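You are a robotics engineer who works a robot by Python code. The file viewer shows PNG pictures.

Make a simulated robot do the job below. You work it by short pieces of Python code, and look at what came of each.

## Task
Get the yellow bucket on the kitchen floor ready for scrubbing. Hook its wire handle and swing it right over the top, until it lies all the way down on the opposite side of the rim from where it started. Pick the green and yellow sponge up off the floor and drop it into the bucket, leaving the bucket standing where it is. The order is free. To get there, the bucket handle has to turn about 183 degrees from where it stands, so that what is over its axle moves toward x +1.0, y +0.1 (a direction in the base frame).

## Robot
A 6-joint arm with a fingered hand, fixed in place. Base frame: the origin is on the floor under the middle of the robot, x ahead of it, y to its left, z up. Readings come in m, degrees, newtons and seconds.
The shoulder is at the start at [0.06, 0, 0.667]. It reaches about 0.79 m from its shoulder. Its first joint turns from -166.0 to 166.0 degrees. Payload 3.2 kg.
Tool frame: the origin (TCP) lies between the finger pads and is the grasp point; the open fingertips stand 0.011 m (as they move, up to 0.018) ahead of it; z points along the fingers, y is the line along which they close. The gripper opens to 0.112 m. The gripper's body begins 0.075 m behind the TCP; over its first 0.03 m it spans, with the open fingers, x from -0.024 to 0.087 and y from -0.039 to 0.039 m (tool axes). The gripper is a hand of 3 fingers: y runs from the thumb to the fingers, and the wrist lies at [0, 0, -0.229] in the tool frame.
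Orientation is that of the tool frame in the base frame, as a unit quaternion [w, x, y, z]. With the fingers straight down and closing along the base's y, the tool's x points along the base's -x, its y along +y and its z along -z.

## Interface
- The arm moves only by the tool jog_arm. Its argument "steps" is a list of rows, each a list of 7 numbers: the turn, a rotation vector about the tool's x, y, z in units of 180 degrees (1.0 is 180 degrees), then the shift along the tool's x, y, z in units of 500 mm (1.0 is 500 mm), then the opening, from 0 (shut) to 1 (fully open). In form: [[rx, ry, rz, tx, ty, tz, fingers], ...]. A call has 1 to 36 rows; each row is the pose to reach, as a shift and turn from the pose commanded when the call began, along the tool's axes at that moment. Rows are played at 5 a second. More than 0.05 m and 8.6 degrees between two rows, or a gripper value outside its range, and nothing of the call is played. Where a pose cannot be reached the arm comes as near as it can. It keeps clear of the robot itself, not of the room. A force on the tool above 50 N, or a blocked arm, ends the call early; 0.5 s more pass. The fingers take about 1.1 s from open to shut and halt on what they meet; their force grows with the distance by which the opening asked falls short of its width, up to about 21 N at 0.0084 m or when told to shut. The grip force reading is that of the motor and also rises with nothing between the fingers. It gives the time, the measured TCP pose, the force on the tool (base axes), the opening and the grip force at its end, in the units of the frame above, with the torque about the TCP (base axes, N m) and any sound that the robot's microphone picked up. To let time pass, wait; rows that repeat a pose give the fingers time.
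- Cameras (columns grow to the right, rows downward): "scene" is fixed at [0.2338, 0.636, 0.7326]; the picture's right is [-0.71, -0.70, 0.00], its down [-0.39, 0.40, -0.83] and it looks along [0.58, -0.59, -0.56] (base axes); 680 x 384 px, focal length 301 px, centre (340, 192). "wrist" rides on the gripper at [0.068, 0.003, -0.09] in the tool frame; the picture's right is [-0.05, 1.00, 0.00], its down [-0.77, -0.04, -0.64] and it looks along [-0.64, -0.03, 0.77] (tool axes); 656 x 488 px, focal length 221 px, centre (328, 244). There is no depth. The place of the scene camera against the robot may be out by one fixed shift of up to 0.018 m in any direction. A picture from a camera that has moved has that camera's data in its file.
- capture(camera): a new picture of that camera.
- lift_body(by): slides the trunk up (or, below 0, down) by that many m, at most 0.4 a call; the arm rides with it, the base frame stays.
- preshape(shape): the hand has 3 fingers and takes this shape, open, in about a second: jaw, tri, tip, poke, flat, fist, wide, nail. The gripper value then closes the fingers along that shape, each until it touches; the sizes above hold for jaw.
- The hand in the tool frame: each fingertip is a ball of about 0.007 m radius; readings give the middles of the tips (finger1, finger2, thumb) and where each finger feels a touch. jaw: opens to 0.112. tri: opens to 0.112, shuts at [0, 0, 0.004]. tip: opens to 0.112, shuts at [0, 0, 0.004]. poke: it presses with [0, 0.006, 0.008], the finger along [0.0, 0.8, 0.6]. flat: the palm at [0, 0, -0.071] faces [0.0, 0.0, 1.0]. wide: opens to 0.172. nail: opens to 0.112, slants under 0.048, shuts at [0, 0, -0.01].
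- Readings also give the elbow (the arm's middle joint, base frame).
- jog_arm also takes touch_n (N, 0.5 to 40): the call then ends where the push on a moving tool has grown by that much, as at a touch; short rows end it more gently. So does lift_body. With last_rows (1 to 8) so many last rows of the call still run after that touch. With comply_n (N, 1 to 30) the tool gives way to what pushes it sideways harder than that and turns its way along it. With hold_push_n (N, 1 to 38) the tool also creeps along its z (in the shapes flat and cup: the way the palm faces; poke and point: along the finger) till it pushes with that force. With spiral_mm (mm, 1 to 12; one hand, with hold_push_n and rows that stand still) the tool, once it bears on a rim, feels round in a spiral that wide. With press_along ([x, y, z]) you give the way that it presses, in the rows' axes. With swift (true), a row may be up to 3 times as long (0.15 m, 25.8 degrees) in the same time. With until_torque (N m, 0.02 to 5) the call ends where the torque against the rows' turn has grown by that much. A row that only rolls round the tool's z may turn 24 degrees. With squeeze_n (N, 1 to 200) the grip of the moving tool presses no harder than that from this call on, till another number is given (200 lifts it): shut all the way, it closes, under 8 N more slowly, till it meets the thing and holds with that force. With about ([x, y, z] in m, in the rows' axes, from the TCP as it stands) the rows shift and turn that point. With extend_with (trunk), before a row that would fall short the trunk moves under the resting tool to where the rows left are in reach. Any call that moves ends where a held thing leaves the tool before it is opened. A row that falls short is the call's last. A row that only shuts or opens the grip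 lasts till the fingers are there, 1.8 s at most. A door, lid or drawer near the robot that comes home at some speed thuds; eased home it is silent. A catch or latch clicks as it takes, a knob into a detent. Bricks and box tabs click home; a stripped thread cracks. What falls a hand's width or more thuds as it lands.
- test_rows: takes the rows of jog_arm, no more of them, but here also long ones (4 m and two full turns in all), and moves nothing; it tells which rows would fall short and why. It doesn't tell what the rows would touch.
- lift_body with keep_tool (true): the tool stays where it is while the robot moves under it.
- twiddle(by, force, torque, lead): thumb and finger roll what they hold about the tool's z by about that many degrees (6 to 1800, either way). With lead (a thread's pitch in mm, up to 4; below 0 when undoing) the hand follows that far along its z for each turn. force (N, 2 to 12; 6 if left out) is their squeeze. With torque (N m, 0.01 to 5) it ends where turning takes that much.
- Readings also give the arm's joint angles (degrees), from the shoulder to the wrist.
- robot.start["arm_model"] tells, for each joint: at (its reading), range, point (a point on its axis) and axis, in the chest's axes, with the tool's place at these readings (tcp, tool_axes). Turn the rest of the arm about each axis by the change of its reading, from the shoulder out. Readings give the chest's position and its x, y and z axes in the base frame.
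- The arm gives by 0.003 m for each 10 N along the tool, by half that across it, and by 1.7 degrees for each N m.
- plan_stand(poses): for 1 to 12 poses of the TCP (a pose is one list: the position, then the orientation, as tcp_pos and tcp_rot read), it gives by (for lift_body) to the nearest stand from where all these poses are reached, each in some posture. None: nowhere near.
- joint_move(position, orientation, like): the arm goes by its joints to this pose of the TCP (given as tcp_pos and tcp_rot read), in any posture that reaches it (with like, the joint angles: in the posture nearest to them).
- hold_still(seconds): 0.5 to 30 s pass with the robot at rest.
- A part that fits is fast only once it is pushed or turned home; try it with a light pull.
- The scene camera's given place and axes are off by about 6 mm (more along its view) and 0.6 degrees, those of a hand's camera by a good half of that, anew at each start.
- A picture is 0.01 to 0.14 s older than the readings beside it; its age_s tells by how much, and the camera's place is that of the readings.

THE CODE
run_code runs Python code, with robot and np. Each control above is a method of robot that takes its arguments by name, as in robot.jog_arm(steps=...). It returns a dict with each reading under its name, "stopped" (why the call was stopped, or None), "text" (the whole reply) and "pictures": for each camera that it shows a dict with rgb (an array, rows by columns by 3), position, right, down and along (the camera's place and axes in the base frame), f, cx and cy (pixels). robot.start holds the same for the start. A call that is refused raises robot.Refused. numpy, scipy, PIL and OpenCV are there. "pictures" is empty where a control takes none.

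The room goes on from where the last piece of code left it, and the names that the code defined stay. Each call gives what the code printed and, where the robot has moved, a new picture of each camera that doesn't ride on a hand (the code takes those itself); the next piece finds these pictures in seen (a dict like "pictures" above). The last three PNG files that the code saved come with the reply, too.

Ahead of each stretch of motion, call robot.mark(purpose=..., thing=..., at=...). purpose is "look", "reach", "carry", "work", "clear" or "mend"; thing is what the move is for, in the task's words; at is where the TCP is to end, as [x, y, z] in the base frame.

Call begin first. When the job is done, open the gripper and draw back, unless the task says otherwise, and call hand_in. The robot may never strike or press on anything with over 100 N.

Request:
begin()

```text
The code runs in /workdir/runs/start0.
clock: 0.0
tcp_pos: [0.4281, 0.0168, 0.5137]
tcp_rot: [-0.001, 0.0, 1.0, 0.001]
ft_force: [1.0, 0.5, 0.9]
ft_torque: [-0.02, 0.01, 0.01]
width: 0.1119
grip_force: 0.0
shape: jaw
fingertips: [[0.0099, 0.0621, 0.0052], [-0.0101, 0.0618, 0.0049], [-0.0001, -0.0632, 0.0037]]
joint angles: [-2.5, 27.8, 0.0, 109.9, -12.9, 49.2, -100.3]
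elbow: [0.2296, 0.0067, 0.9116]
trunk travel left (down, up): [-0.15, 0.44]
chest position: [0.0004, 0.0, 0.6671]
chest axes: [[1.0, -0.0004, 0.0], [0.0004, 1.0, -0.0001], [0.0, 0.0001, 1.0]]
at 0 s; pictures: scene
```

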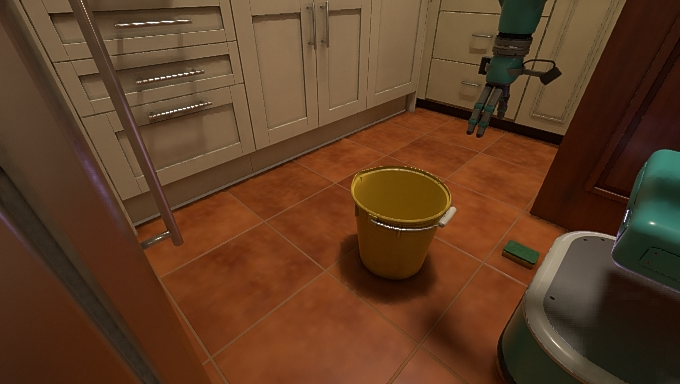

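```python
from PIL import Image
import numpy as np, json
print({k:v for k,v in robot.start.items() if k not in('pictures','text')})
s=robot.start['pictures']['scene']
print({k:v for k,v in s.items() if k!='rgb'})
w=robot.capture(camera='wrist')
print(w.keys())
w0=w['pictures']['wrist']
print({k:v for k,v in w0.items() if k!='rgb'})
s0=s
Image.fromarray(w0['rgb']).resize((1312,976),Image.LANCZOS).save('w0.png')
Image.fromarray(s['rgb']).crop((330,140,570,300)).resize((1440,960),Image.LANCZOS).save('s0.png')
```

```text
{'stopped': None, 'clock': 0.0, 'tcp_pos': [0.4281, 0.0168, 0.5137], 'tcp_rot': [-0.001, 0.0, 1.0, 0.001], 'ft_force': [1.0, 0.5, 0.9], 'ft_torque': [-0.02, 0.01, 0.01], 'width': 0.1119, 'grip_force': 0.0, 'shape': 'jaw', 'fingertips': [[0.0099, 0.0621, 0.0052], [-0.0101, 0.0618, 0.0049], [-0.0001, -0.0632, 0.0037]], 'joint angles': [-2.5, 27.8, 0.0, 109.9, -12.9, 49.2, -100.3], 'elbow': [0.2296, 0.0067, 0.9116], 'trunk travel left (down, up)': [-0.15, 0.44], 'chest position': [0.0004, 0.0, 0.6671], 'chest axes': [[1.0, -0.0004, 0.0], [0.0004, 1.0, -0.0001], [0.0, 0.0001, 1.0]], 'arm_model': {'at': [-2.54, 27.79, 0.0, 109.92, -12.89, 49.22, -100.34], 'range': [[-164.0, 164.0], [-84.0, 118.0], [0.0, 0.0], [2.0, 147.0], [-164.0, 164.0], [-164.0, 164.0], [-172.0, 172.0]], 'point': [[0.06, 0.0, -0.1522], [0.06, 0.0, 0.0001], [0.1014, 0.0018, 0.0786], [0.2278, 0.0074, 0.2459], [0.309, 0.011, 0.2069], [0.4284, 0.0163, 0.0754], [0.4284, 0.0163, 0.0054]], 'axis': [[0.0, 0.0001, -1.0], [-0.0442, 0.999, 0.0001], [0.0, 0.0, 0.0], [-0.0442, 0.999, 0.0001], [0.6721, 0.0298, -0.7398], [0.1561, 0.8519, -0.4999], [0.0001, 0.0002, -1.0]], 'slides': [False, False, False, False, False, False, False], 'tcp': [0.4284, 0.0163, -0.1533], 'tool_axes': [[-1.0, 0.0007, -0.0001], [0.0007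, 1.0, 0.0002], [0.0001, 0.0002, -1.0]]}}
{'position': array([0.2338, 0.636 , 0.7326]), 'right': array([-0.7115, -0.7027,  0.    ]), 'down': array([-0.3938,  0.3987, -0.8283]), 'along': array([ 0.582 , -0.5893, -0.5603]), 'f': 301.0, 'cx': 340.0, 'cy': 192.0, 'age_s': 0.026}
dict_keys(['stopped', 'text', 'taken', 'pictures'])
{'position': array([0.3618, 0.0189, 0.6032]), 'right': array([0.0487, 0.9989, 0.001 ]), 'down': array([ 0.7707, -0.0382,  0.6361]), 'along': array([ 0.6354, -0.0302, -0.7716]), 'f': 220.7, 'cx': 328.0, 'cy': 244.0, 'age_s': 0.027}
at 0 s; pictures: w0.png, s0.png
```

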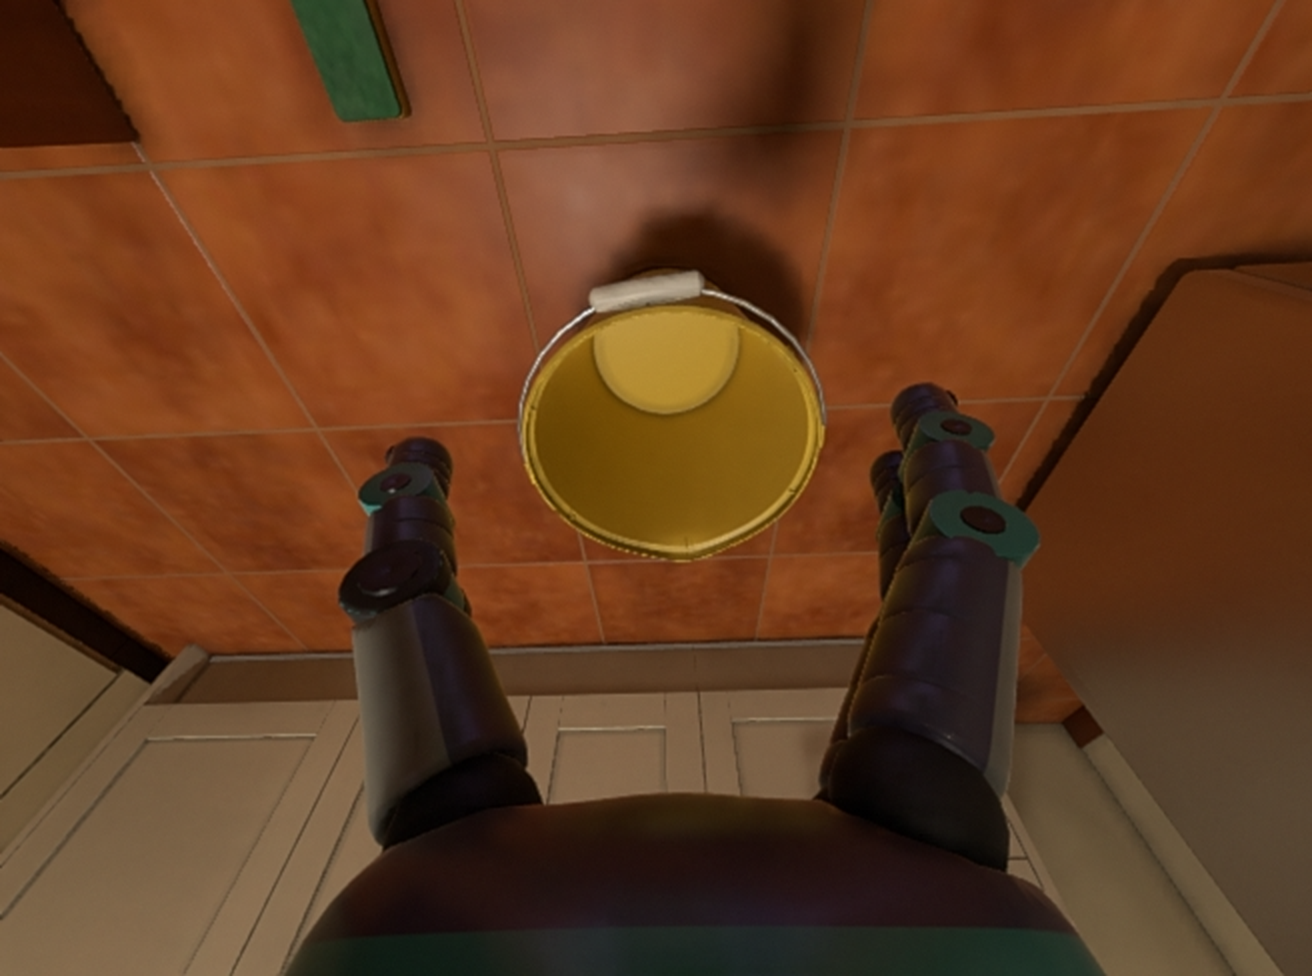

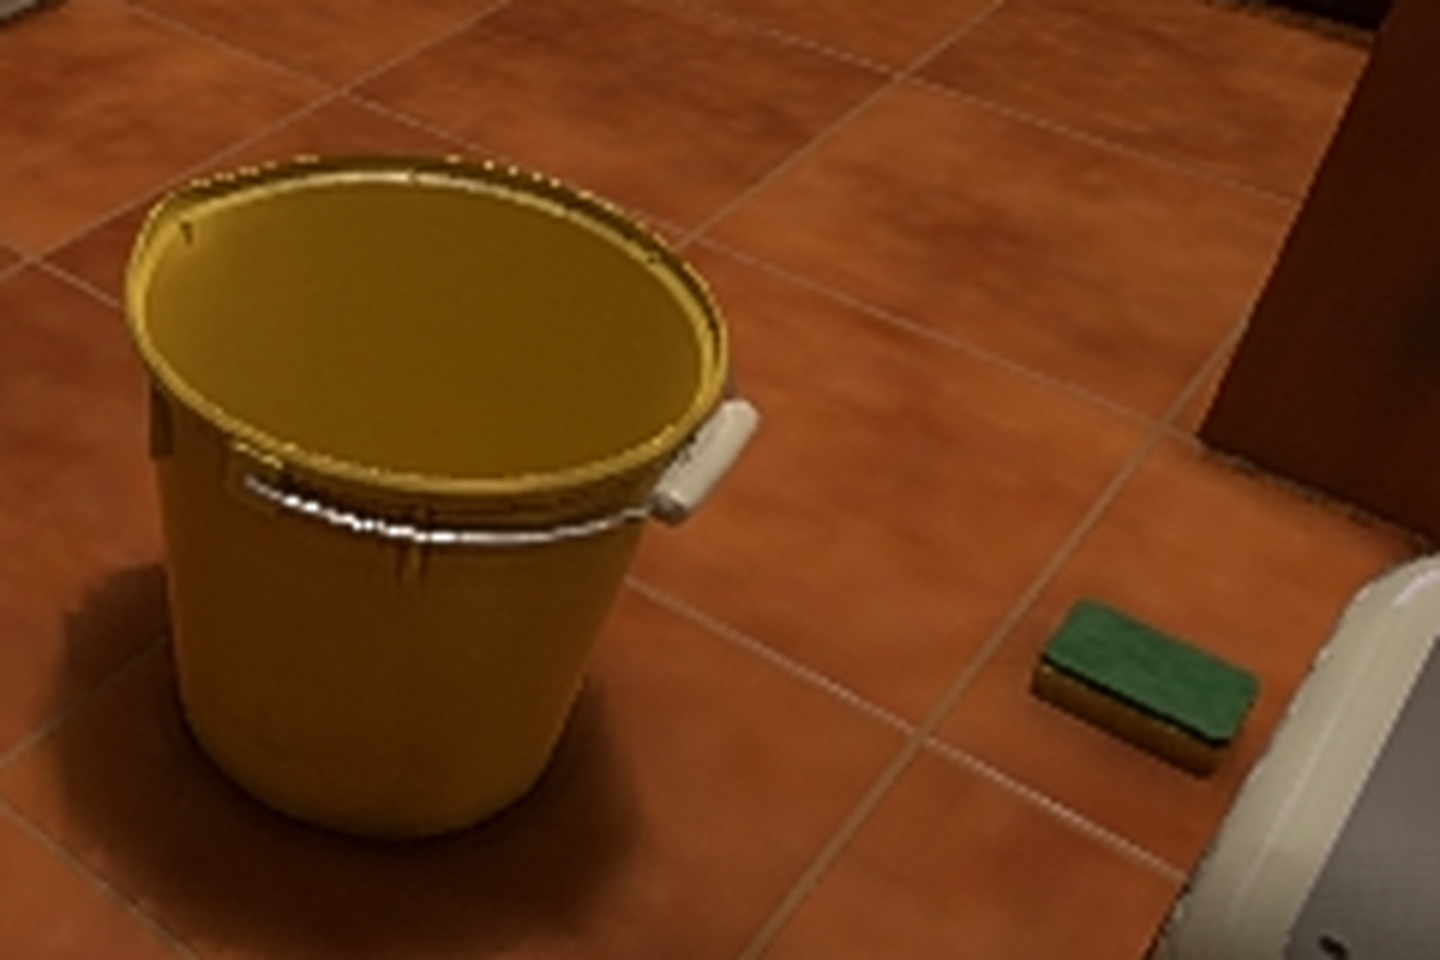

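```python
def ray(c,u,v):
    d=np.array(c['along'])+np.array(c['right'])*(u-c['cx'])/c['f']+np.array(c['down'])*(v-c['cy'])/c['f']
    return np.array(c['position']),d/np.linalg.norm(d)
def onz(c,u,v,z=0):
    p,d=ray(c,u,v); return p+d*(z-p[2])/d[2]
def proj(c,P):
    d=np.array(P)-np.array(c['position']); z=d@np.array(c['along'])
    return np.stack([c['cx']+c['f']*(d@np.array(c['right']))/z, c['cy']+c['f']*(d@np.array(c['down']))/z],-1)
def tri(*obs):
    A=np.zeros((3,3));b=np.zeros(3);R=[]
    for c,u,v in obs:
        p,d=ray(c,u,v);M=np.eye(3)-np.outer(d,d);A+=M;b+=M@p;R.append((p,M))
    P=np.linalg.solve(A,b)
    return P.round(4),[round(float(np.linalg.norm(M@(P-p))),4) for p,M in R]
W=lambda u,v:(w0,u/2,v/2)
S=lambda u,v:(s0,330+u/6,140+v/6)
for p in [(492,146),(848,124),(152,169),(316,428),(1217,99),(90,439),(1055,398),(585,562),(772,556)]: print('w',p,onz(*W(*p)).round(4))
for p in [(920,735),(1160,425),(690,240),(900,75),(340,92),(30,260)]: print('s',p,onz(*S(*p)).round(4))
print('grip ends',tri(W(592,299),S(745,408)),tri(W(702,283),S(665,512)))
print('spout',tri(W(686,560),S(150,215)))
print('sponge',tri(W(342,121),S(1080,598)),tri(W(402,116),S(1038,657)))
for z in(0.025,0.03,0.035):
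  print([onz(*S(*p),z).round(3) for p in [(1080,598),(1036,657),(1228,748),(1262,680)]])
Image.fromarray(w0['rgb']).crop((240,120,430,300)).resize((1330,1260),Image.BICUBIC).save('w0c.png')
Image.fromarray(s0['rgb']).resize((1360,768),Image.LANCZOS).save('s0f.png')
```

```text
w (492, 146) [ 0.3714 -0.1584  0.    ]
w (848, 124) [0.3716 0.2218 0.    ]
w (152, 169) [ 0.373  -0.5406  0.    ]
w (316, 428) [ 0.7081 -0.5391  0.    ]
w (1217, 99) [0.37   0.5959 0.    ]
w (90, 439) [ 0.7103 -0.9156  0.    ]
w (1055, 398) [0.7117 0.6088 0.    ]
w (585, 562) [ 1.0481 -0.16    0.    ]
w (772, 556) [1.0488 0.2217 0.    ]
s (920, 735) [ 0.3804 -0.1706  0.    ]
s (1160, 425) [ 0.3822 -0.5517  0.    ]
s (690, 240) [ 0.7194 -0.5454  0.    ]
s (900, 75) [ 0.7249 -0.9351  0.    ]
s (340, 92) [ 1.0625 -0.5549  0.    ]
s (30, 260) [ 1.0602 -0.1685  0.    ]
grip ends (array([ 0.4659, -0.0351,  0.2464]), [0.0021, 0.0021]) (array([0.4581, 0.05  , 0.243 ]), [0.0009, 0.0009])
spout (array([0.762 , 0.0354, 0.2531]), [0.0003, 0.0003])
sponge (array([ 0.3479, -0.2846,  0.0441]), [0.0034, 0.0034]) (array([ 0.3473, -0.2264,  0.0405]), [0.0038, 0.0038])
[array([ 0.354, -0.309,  0.025]), array([ 0.354, -0.243,  0.025]), array([ 0.259, -0.246,  0.025]), array([ 0.261, -0.311,  0.025])]
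[array([ 0.353, -0.302,  0.03 ]), array([ 0.353, -0.237,  0.03 ]), array([ 0.259, -0.24 ,  0.03 ]), array([ 0.261, -0.304,  0.03 ])]
[array([ 0.353, -0.295,  0.035]), array([ 0.353, -0.231,  0.035]), array([ 0.258, -0.233,  0.035]), array([ 0.261, -0.298,  0.035])]
at 0 s; pictures: w0c.png, s0f.png
```

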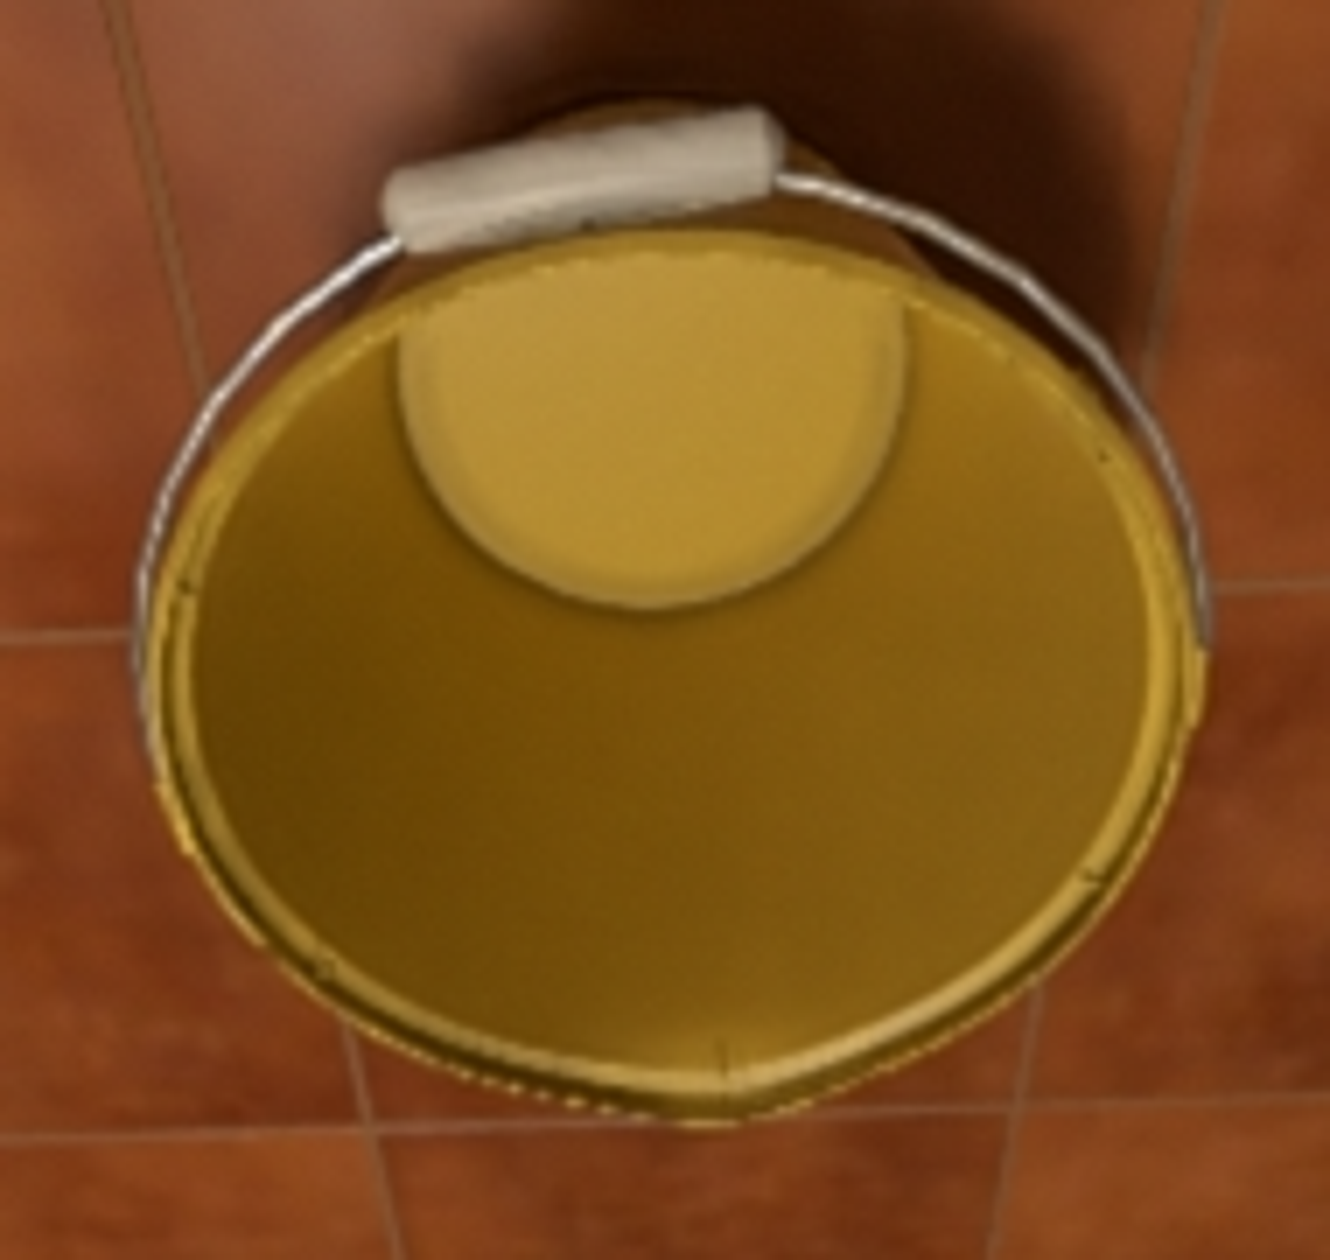

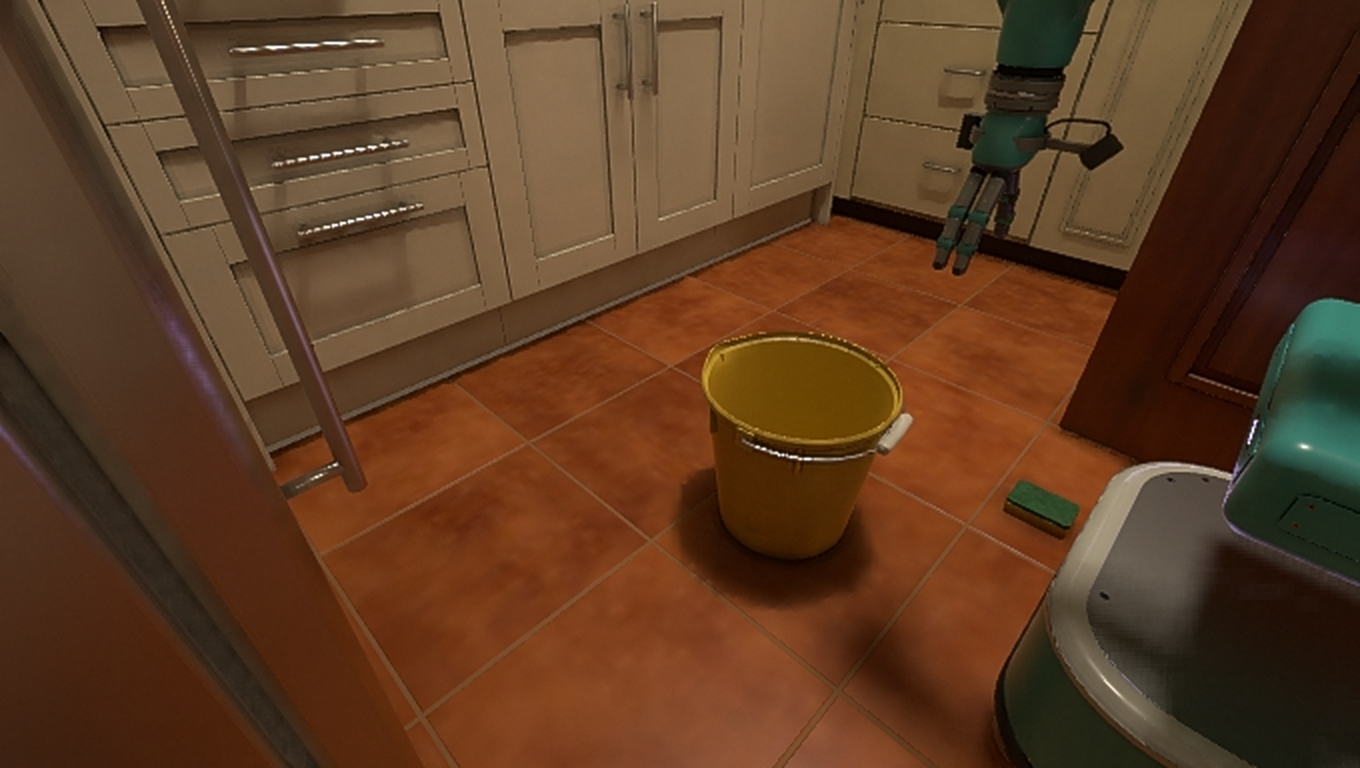

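```python
from scipy.spatial.transform import Rotation as Rot
from PIL import ImageDraw
def Rq(q): return Rot.from_quat([q[1],q[2],q[3],q[0]])
def crop(c,box,k,name,pts=None,gain=1.0):
    a=np.clip(c['rgb'].astype(float)*gain,0,255).astype(np.uint8)
    im=Image.fromarray(a).crop(box).resize(((box[2]-box[0])*k,(box[3]-box[1])*k),Image.BICUBIC)
    d=ImageDraw.Draw(im)
    if pts is not None:
        for P in pts:
            u,v=proj(c,P); x=(u-box[0])*k;y=(v-box[1])*k
            d.ellipse((x-2,y-2,x+2,y+2),outline=(0,255,255))
    im.save(name)
st=robot.start
tips=np.array(st['tcp_pos'])+Rq(st['tcp_rot']).apply(st['fingertips'])
print(tips,proj(s0,tips),proj(w0,tips))
crop(s0,(450,70,540,150),12,'a.png',tips,1.8)
crop(w0,(160,160,520,340),4,'b.png',tips,1.8)
crop(s0,(340,155,470,290),9,'c.png',None,1.8)
```

```text
[[ 0.41818974  0.07891026  0.50864402]
 [ 0.4381903   0.0786097   0.50890342]
 [ 0.42819247 -0.04639247  0.50987342]] [[479.62523396 133.40746   ]
 [469.41245227 130.28646857]
 [500.4578437  114.81194081]] [[457.13889801 204.84342112]
 [444.85628808 237.74076868]
 [210.0574068  233.16682107]]
at 0 s; pictures: a.png, b.png, c.png
```

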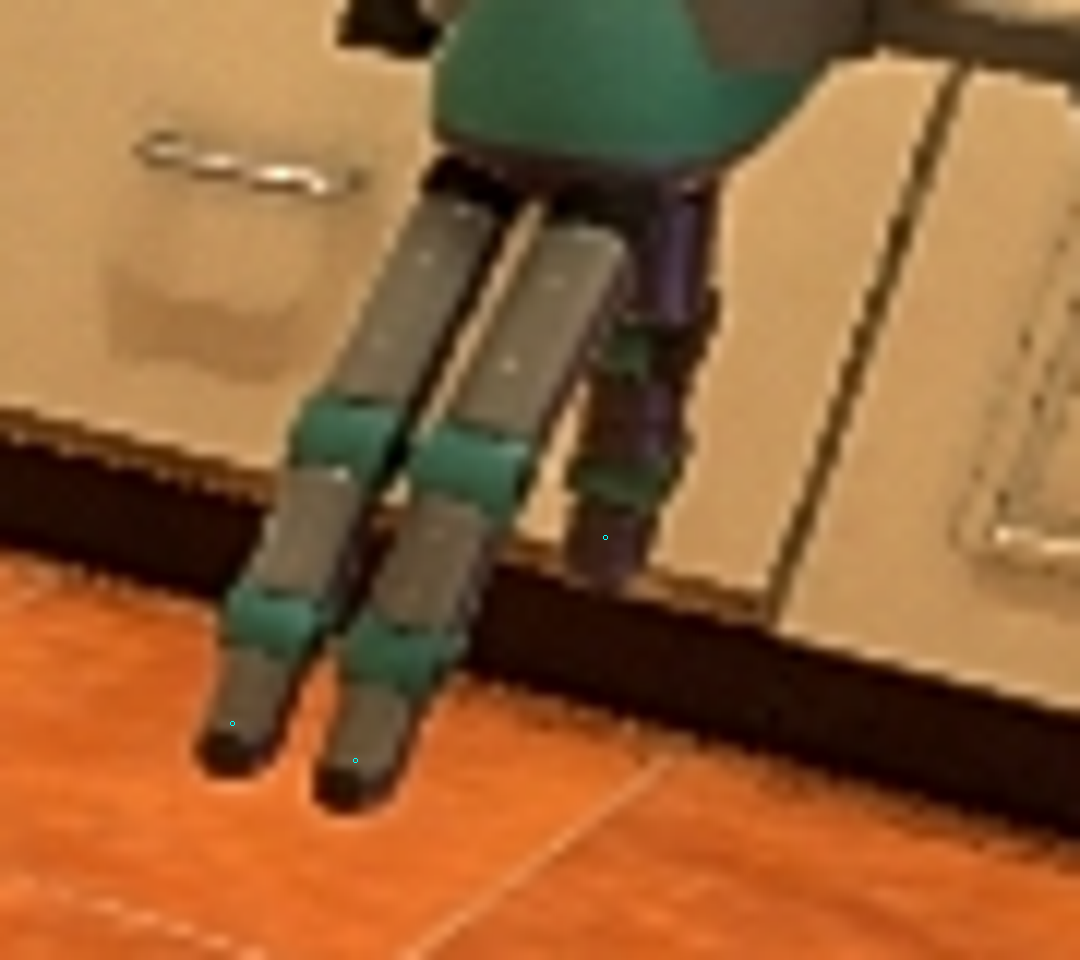

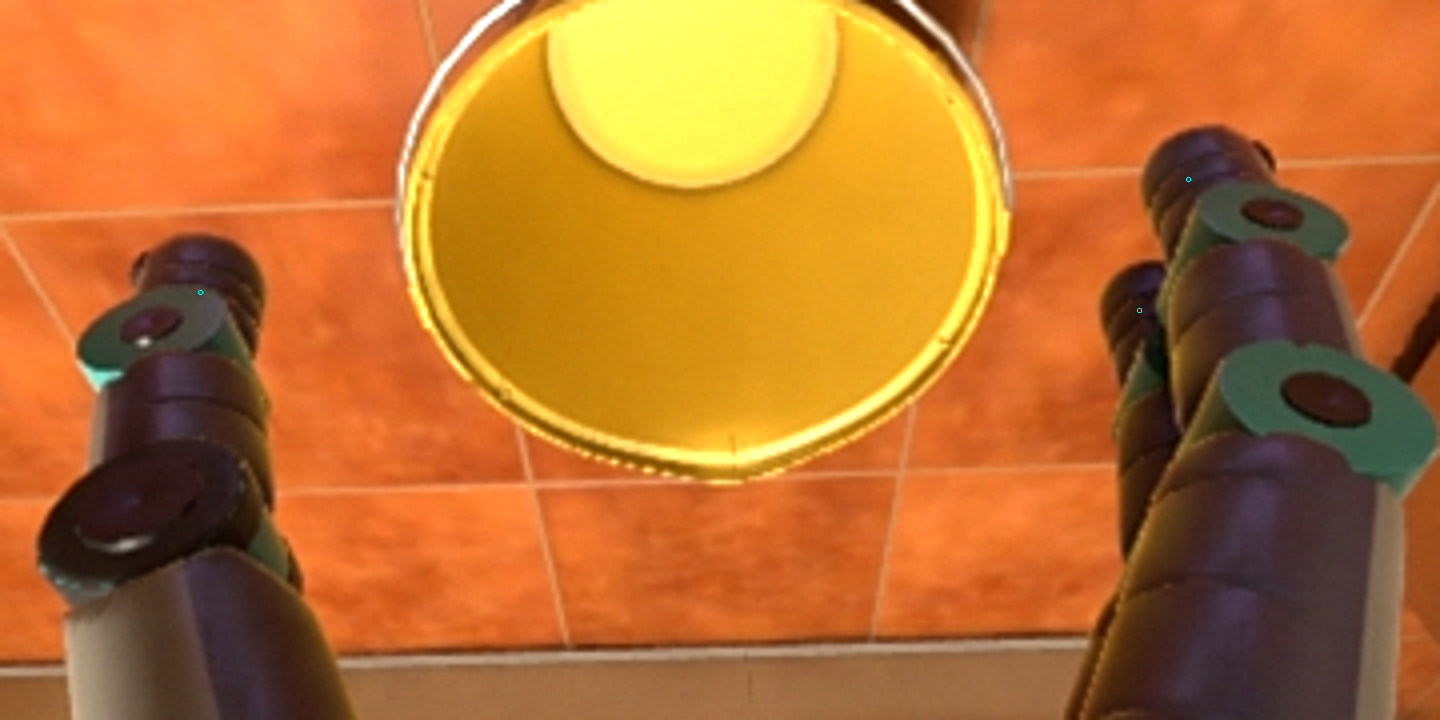

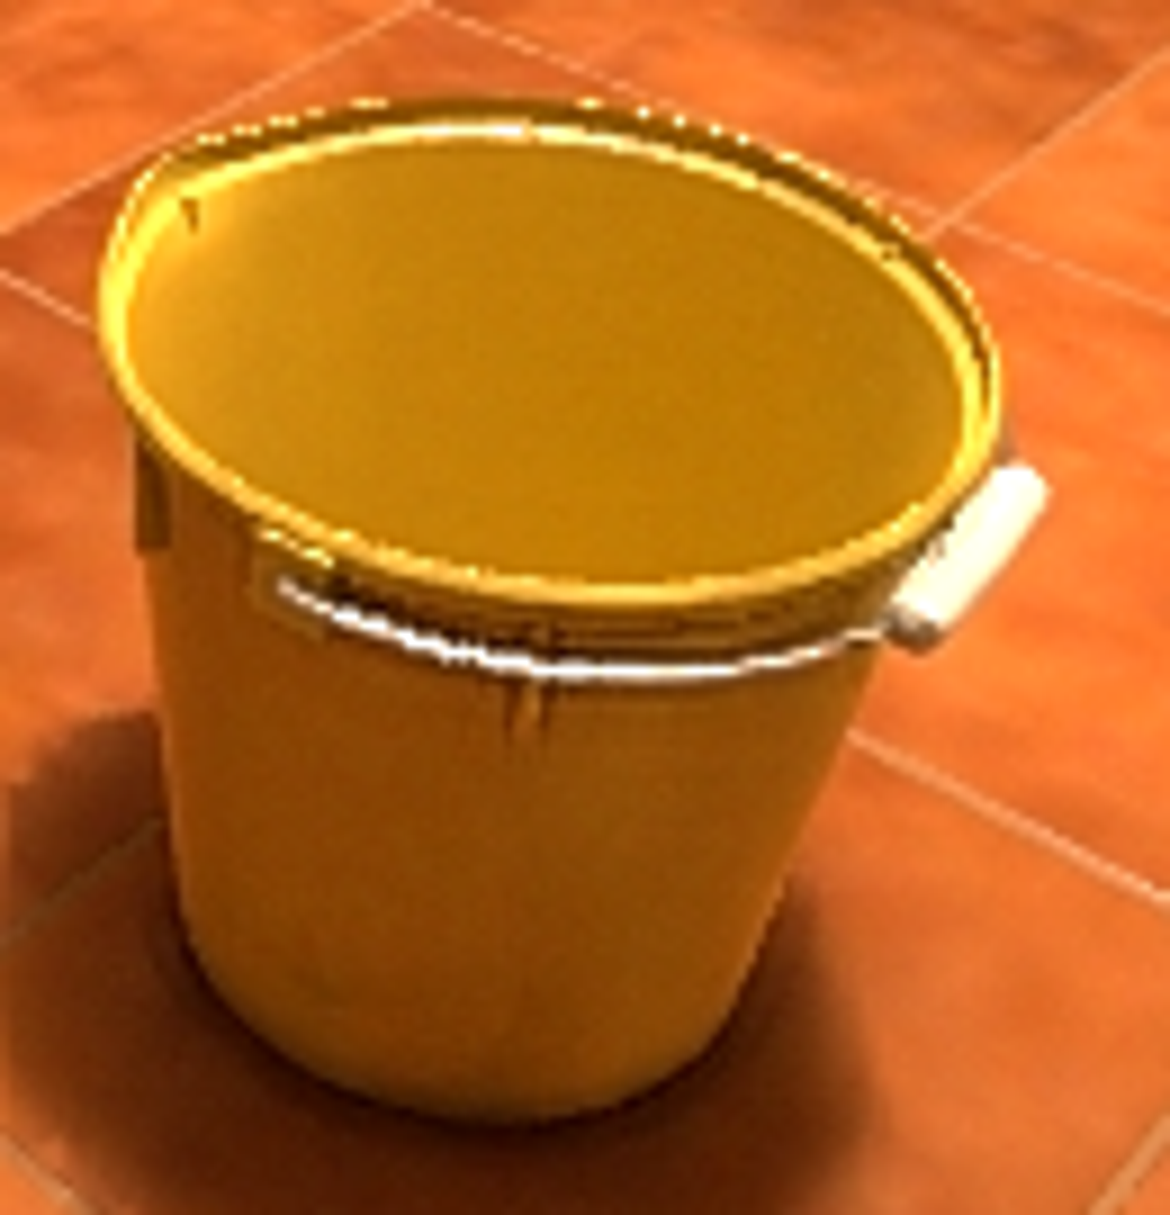

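```python
from scipy.optimize import least_squares
def adj(c,p):
    R=Rot.from_rotvec(p[3:6]); d=dict(c); d['position']=np.array(c['position'])+p[:3]
    for k in('right','down','along'): d[k]=R.apply(c[k])
    return d
fl=[((492,146),(920,735)),((152,169),(1160,425)),((316,428),(690,240)),((90,439),(900,75)),((585,562),(30,260))]
fl=[(np.array(a)/2,np.array([330,140])+np.array(b)/6) for a,b in fl]
fl.append((np.array([848,124])/2,np.array([838,690])/2))
fl.append((np.array([1217,99])/2,np.array([422,717])/2))
fl.append((np.array([772,556])/2,np.array([530,444])/2))
stip=np.array([450,70])+np.array([(355,770),(235,738),(605,550)])/12
wc=lambda L:np.array([240,120])+np.array(L)/7
sc=lambda L:np.array([340,155])+np.array(L)/9
wrim=wc([(640,230),(800,245),(950,297),(1100,410),(1170,530),(410,297),(280,385),(190,490),(148,640),(260,940),(1100,905),(1170,780)])
srim=sc([(130,400),(240,505),(400,580),(600,605),(800,580),(930,520),(1000,390),(950,275),(800,160),(600,100)])
wwire=wc([(400,240),(280,325),(210,410),(160,510),(140,620),(145,720),(780,180),(920,218),(1020,280),(1100,355),(1160,450),(1195,550),(1207,640)])
swire=sc([(285,585),(400,635),(550,668),(700,672),(800,655),(880,632)])
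wg=wc([(388,210),(780,150)]); sg=sc([(1025,485),(912,625)])
th=np.linspace(0,2*np.pi,1500)
def dist(c,pts,curve):
    q=proj(c,curve); return np.array([np.min(np.linalg.norm(q-p,axis=1)) for p in pts])
def model(x):
    cx,cy,zr,R,yaw,za,a,b,ang,gr,gl=x[12:23]
    u=np.array([np.cos(yaw),np.sin(yaw),0]);v=np.array([-np.sin(yaw),np.cos(yaw),0]);Z=np.array([0,0,1.])
    rim=np.array([cx,cy,zr])+R*(np.outer(np.cos(th),u)+np.outer(np.sin(th),v))
    e=-u*np.cos(ang)+Z*np.sin(ang); A=np.array([cx,cy,za])
    t=th/2; wire=A+np.outer(a*np.cos(t),v)+np.outer(b*np.sin(t),e)
    g=np.array([A+gr*e-gl*v,A+gr*e+gl*v])
    return rim,wire,g,A,v
def res(x):
    cs=adj(s0,x[:6]);cw=adj(w0,x[6:12]);r=[]
    r+=list(x[:3]/0.010)+list(x[3:6]/0.008)+list(x[6:9]/0.003)+list(x[9:12]/0.005)
    for a,b in fl:
        P=onz(cw,*a); r+=list((proj(cs,P)-b)/0.7)
    r+=list(((proj(cs,tips)-stip)/0.8).ravel())
    rim,wire,g,A,v=model(x)
    r+=list(dist(cw,wrim,rim)/0.7)+list(dist(cs,srim,rim)/0.7)+list(dist(cw,wwire,wire)/0.5)+list(dist(cs,swire,wire)/0.5)
    r+=list(((proj(cw,g)-wg)/0.7).ravel())+list(((proj(cs,g)-sg)/0.7).ravel())
    r+=list((proj(cs,A+x[18]*v)-swire[0])/1.0)
    return np.array(r)
x0=np.r_[np.zeros(12),0.61,0.02,0.26,0.135,0.1,0.24,0.14,0.15,0,0.155,0.043]
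f=least_squares(res,x0,x_scale=0.01,diff_step=None)
X=f.x;print(X[:12].round(4));print(dict(zip('cx cy zr R yaw za a b ang gr gl'.split(),X[12:].round(4))),f.cost,np.abs(f.fun).max())
cs=adj(s0,X[:6]);cw=adj(w0,X[6:12])
rim,wire,g,A,v=model(X);print(g,A)
pts=np.vstack([rim[::30],wire[::40],g])
crop(cs,(340,155,470,290),9,'c.png',pts,1.5);crop(cw,(240,120,430,300),7,'b.png',pts,1.2)
Wc=lambda u,v:(cw,u/2,v/2)
Sc=lambda u,v:(cs,330+u/6,140+v/6)
print('spout',tri(Wc(686,560),Sc(150,215)))
print('sponge',tri(Wc(338,122),Sc(1080,598)),tri(Wc(402,117),Sc(1036,657)))
for z in(0.03,0.035):
  print([onz(*Sc(*p),z).round(3) for p in [(1080,598),(1036,657),(1228,748),(1262,680)]])
print(onz(*Sc(1032,692)),onz(*Sc(1210,778)))
```

```text
[-0.1143  0.0719 -0.0208 -0.0692 -0.033   0.1189 -0.0038 -0.0153 -0.0067
  0.0483 -0.1108 -0.0682]
{'cx': np.float64(0.6907), 'cy': np.float64(0.0056), 'zr': np.float64(0.221), 'R': np.float64(0.1697), 'yaw': np.float64(0.0798), 'za': np.float64(0.2042), 'a': np.float64(0.1706), 'b': np.float64(0.1734), 'ang': np.float64(-0.1216), 'gr': np.float64(0.1768), 'gl': np.float64(0.0503)} 9990.353026247583 66.3771853915666
[[ 0.51973979 -0.05856228  0.18274749]
 [ 0.51171331  0.04175431  0.18274749]] [0.69069686 0.00559566 0.20420378]
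spout (array([0.8902, 0.008 , 0.2052]), [0.0188, 0.0188])
sponge (array([ 0.3777, -0.2512,  0.0817]), [0.0039, 0.0039]) (array([ 0.3782, -0.2025,  0.0653]), [0.0078, 0.0078])
[array([ 0.395, -0.332,  0.03 ]), array([ 0.385, -0.256,  0.03 ]), array([ 0.283, -0.267,  0.03 ]), array([ 0.295, -0.342,  0.03 ])]
[array([ 0.393, -0.324,  0.035]), array([ 0.383, -0.248,  0.035]), array([ 0.282, -0.259,  0.035]), array([ 0.294, -0.335,  0.035])]
[ 0.38252669 -0.26462835  0.        ] [ 0.28658164 -0.27544796  0.        ]
at 0 s; pictures: c.png, b.png
```

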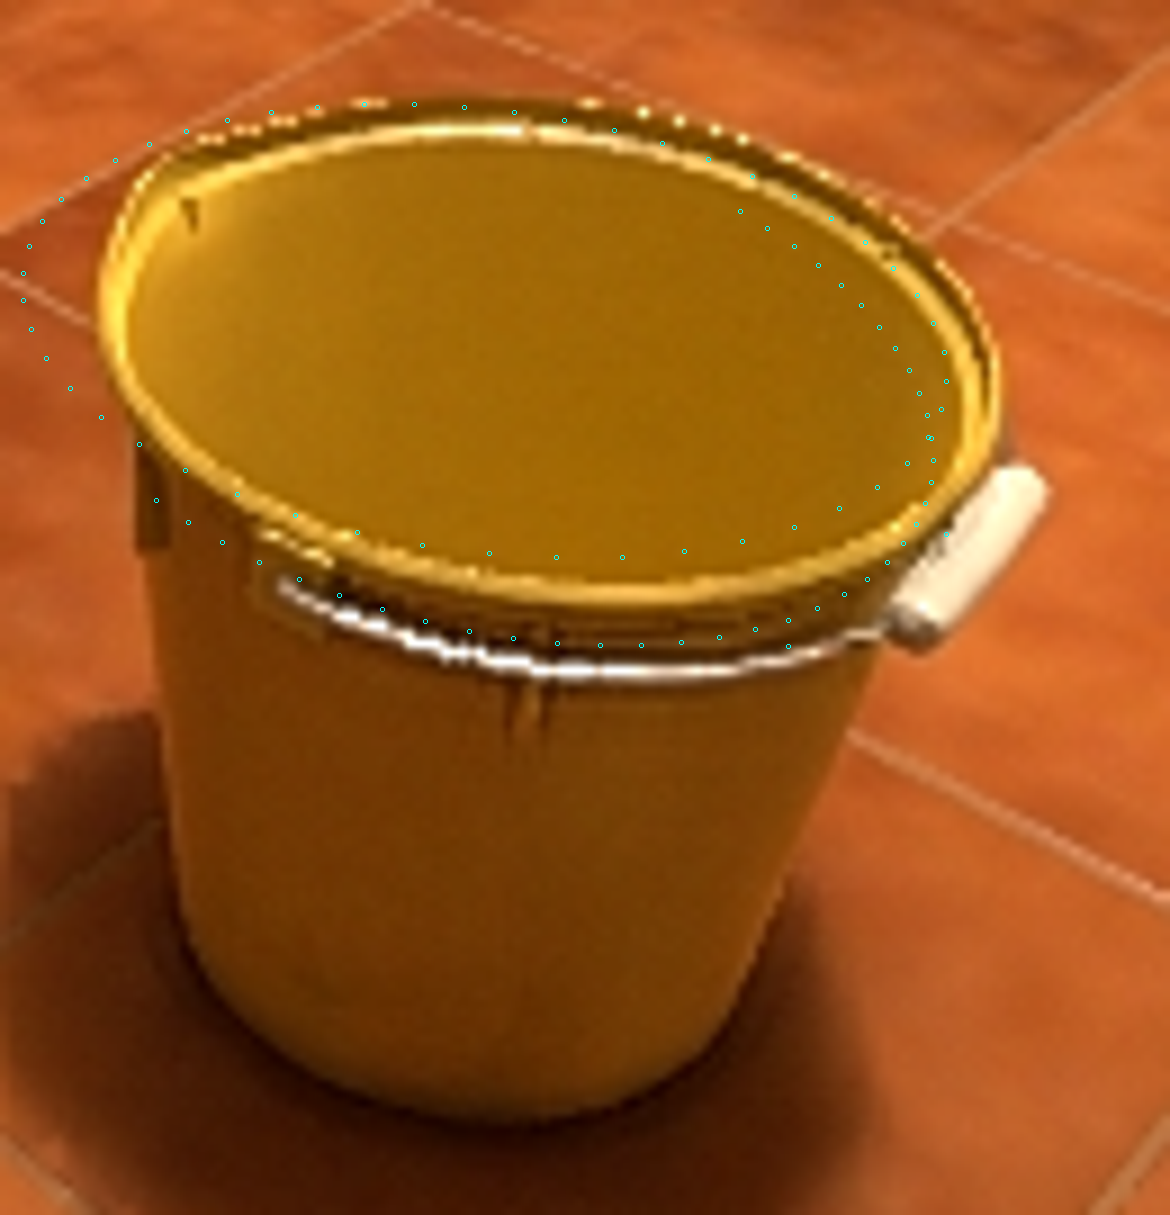

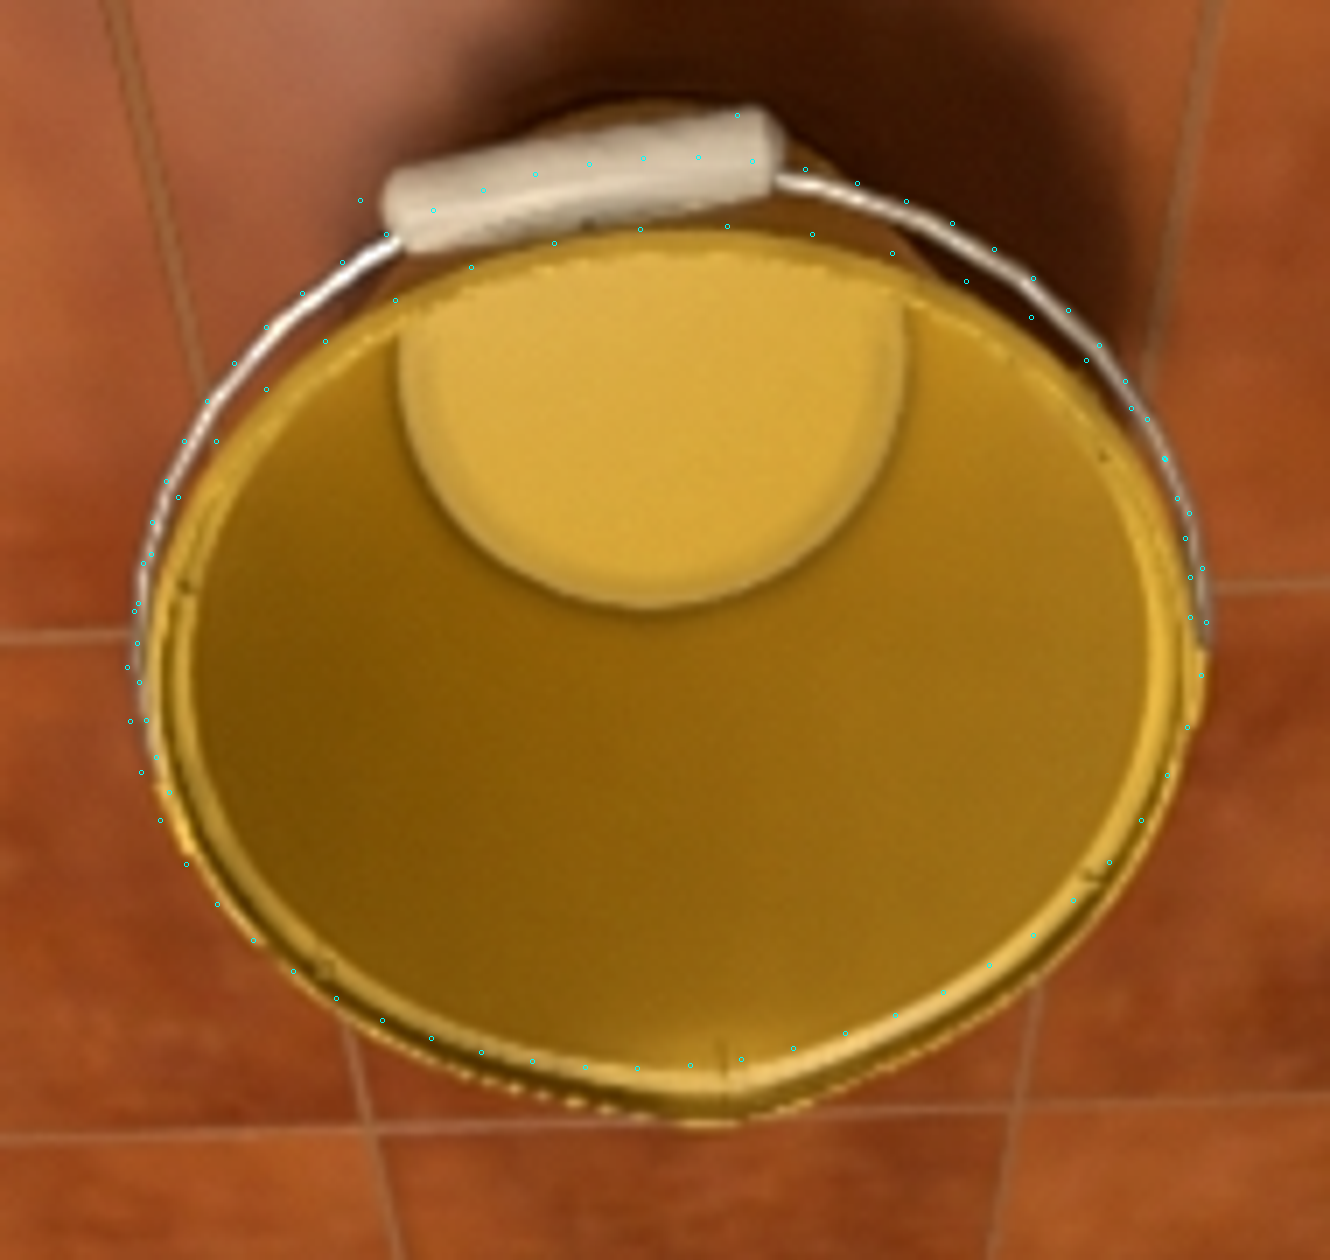

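```python
fl[6]=(np.array([1055,398])/2,np.array([422,717])/2)
for a,b in fl: print(onz(w0,*a).round(3),onz(s0,*b).round(3))
fl.pop(6)
f=least_squares(res,x0,x_scale=0.01,loss='soft_l1')
X=f.x;print(X[:12].round(4));print(dict(zip('cx cy zr R yaw za a b ang gr gl'.split(),X[12:].round(4).tolist())),f.cost,np.abs(f.fun).max())
cs=adj(s0,X[:6]);cw=adj(w0,X[6:12])
rim,wire,g,A,v=model(X);print(g,A)
pts=np.vstack([rim[::30],wire[::40],g])
crop(cs,(340,155,470,290),9,'c.png',pts,1.5);crop(cw,(240,120,430,300),7,'b.png',pts,1.2)
print('spout',tri(Wc(686,560),Sc(150,215)))
print('sponge',tri(Wc(338,122),Sc(1080,598)),tri(Wc(402,117),Sc(1036,657)))
for z in(0.03,0.035):
  print([onz(*Sc(*p),z).round(3) for p in [(1080,598),(1036,657),(1228,748),(1262,680)]])
print(onz(*Sc(1032,692)),onz(*Sc(1210,778)))
```

```text
[ 0.371 -0.158  0.   ] [ 0.38  -0.171  0.   ]
[ 0.373 -0.541  0.   ] [ 0.382 -0.552  0.   ]
[ 0.708 -0.539  0.   ] [ 0.719 -0.545  0.   ]
[ 0.71  -0.916  0.   ] [ 0.725 -0.935  0.   ]
[ 1.048 -0.16   0.   ] [ 1.06  -0.169  0.   ]
[0.372 0.222 0.   ] [0.379 0.21  0.   ]
[0.712 0.609 0.   ] [0.715 0.587 0.   ]
[1.049 0.222 0.   ] [1.054 0.209 0.   ]
[-0.0003  0.0103  0.0094  0.004   0.0054 -0.0023  0.0001 -0.0014 -0.0005
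 -0.0027 -0.0044  0.0017]
{'cx': 0.6086, 'cy': 0.0197, 'zr': 0.2603, 'R': 0.1392, 'yaw': 0.1048, 'za': 0.2463, 'a': 0.1457, 'b': 0.1456, 'ang': -0.0608, 'gr': 0.1452, 'gl': 0.0443} 11.425113340575692 1.7156044826169738
[[ 0.46907061 -0.03952271  0.23751286]
 [ 0.45981096  0.04850624  0.23751286]] [0.60855892 0.01965137 0.24633621]
spout (array([0.7692, 0.0341, 0.2481]), [0.0015, 0.0015])
sponge (array([ 0.3484, -0.3042,  0.0237]), [0.0007, 0.0007]) (array([ 0.3479, -0.2374,  0.0248]), [0.001, 0.001])
[array([ 0.348, -0.296,  0.03 ]), array([ 0.348, -0.231,  0.03 ]), array([ 0.253, -0.234,  0.03 ]), array([ 0.255, -0.298,  0.03 ])]
[array([ 0.347, -0.289,  0.035]), array([ 0.347, -0.225,  0.035]), array([ 0.252, -0.227,  0.035]), array([ 0.255, -0.292,  0.035])]
[ 0.34411636 -0.23845617  0.        ] [ 0.25346145 -0.24151803  0.        ]
at 0 s; pictures: c.png, b.png
```

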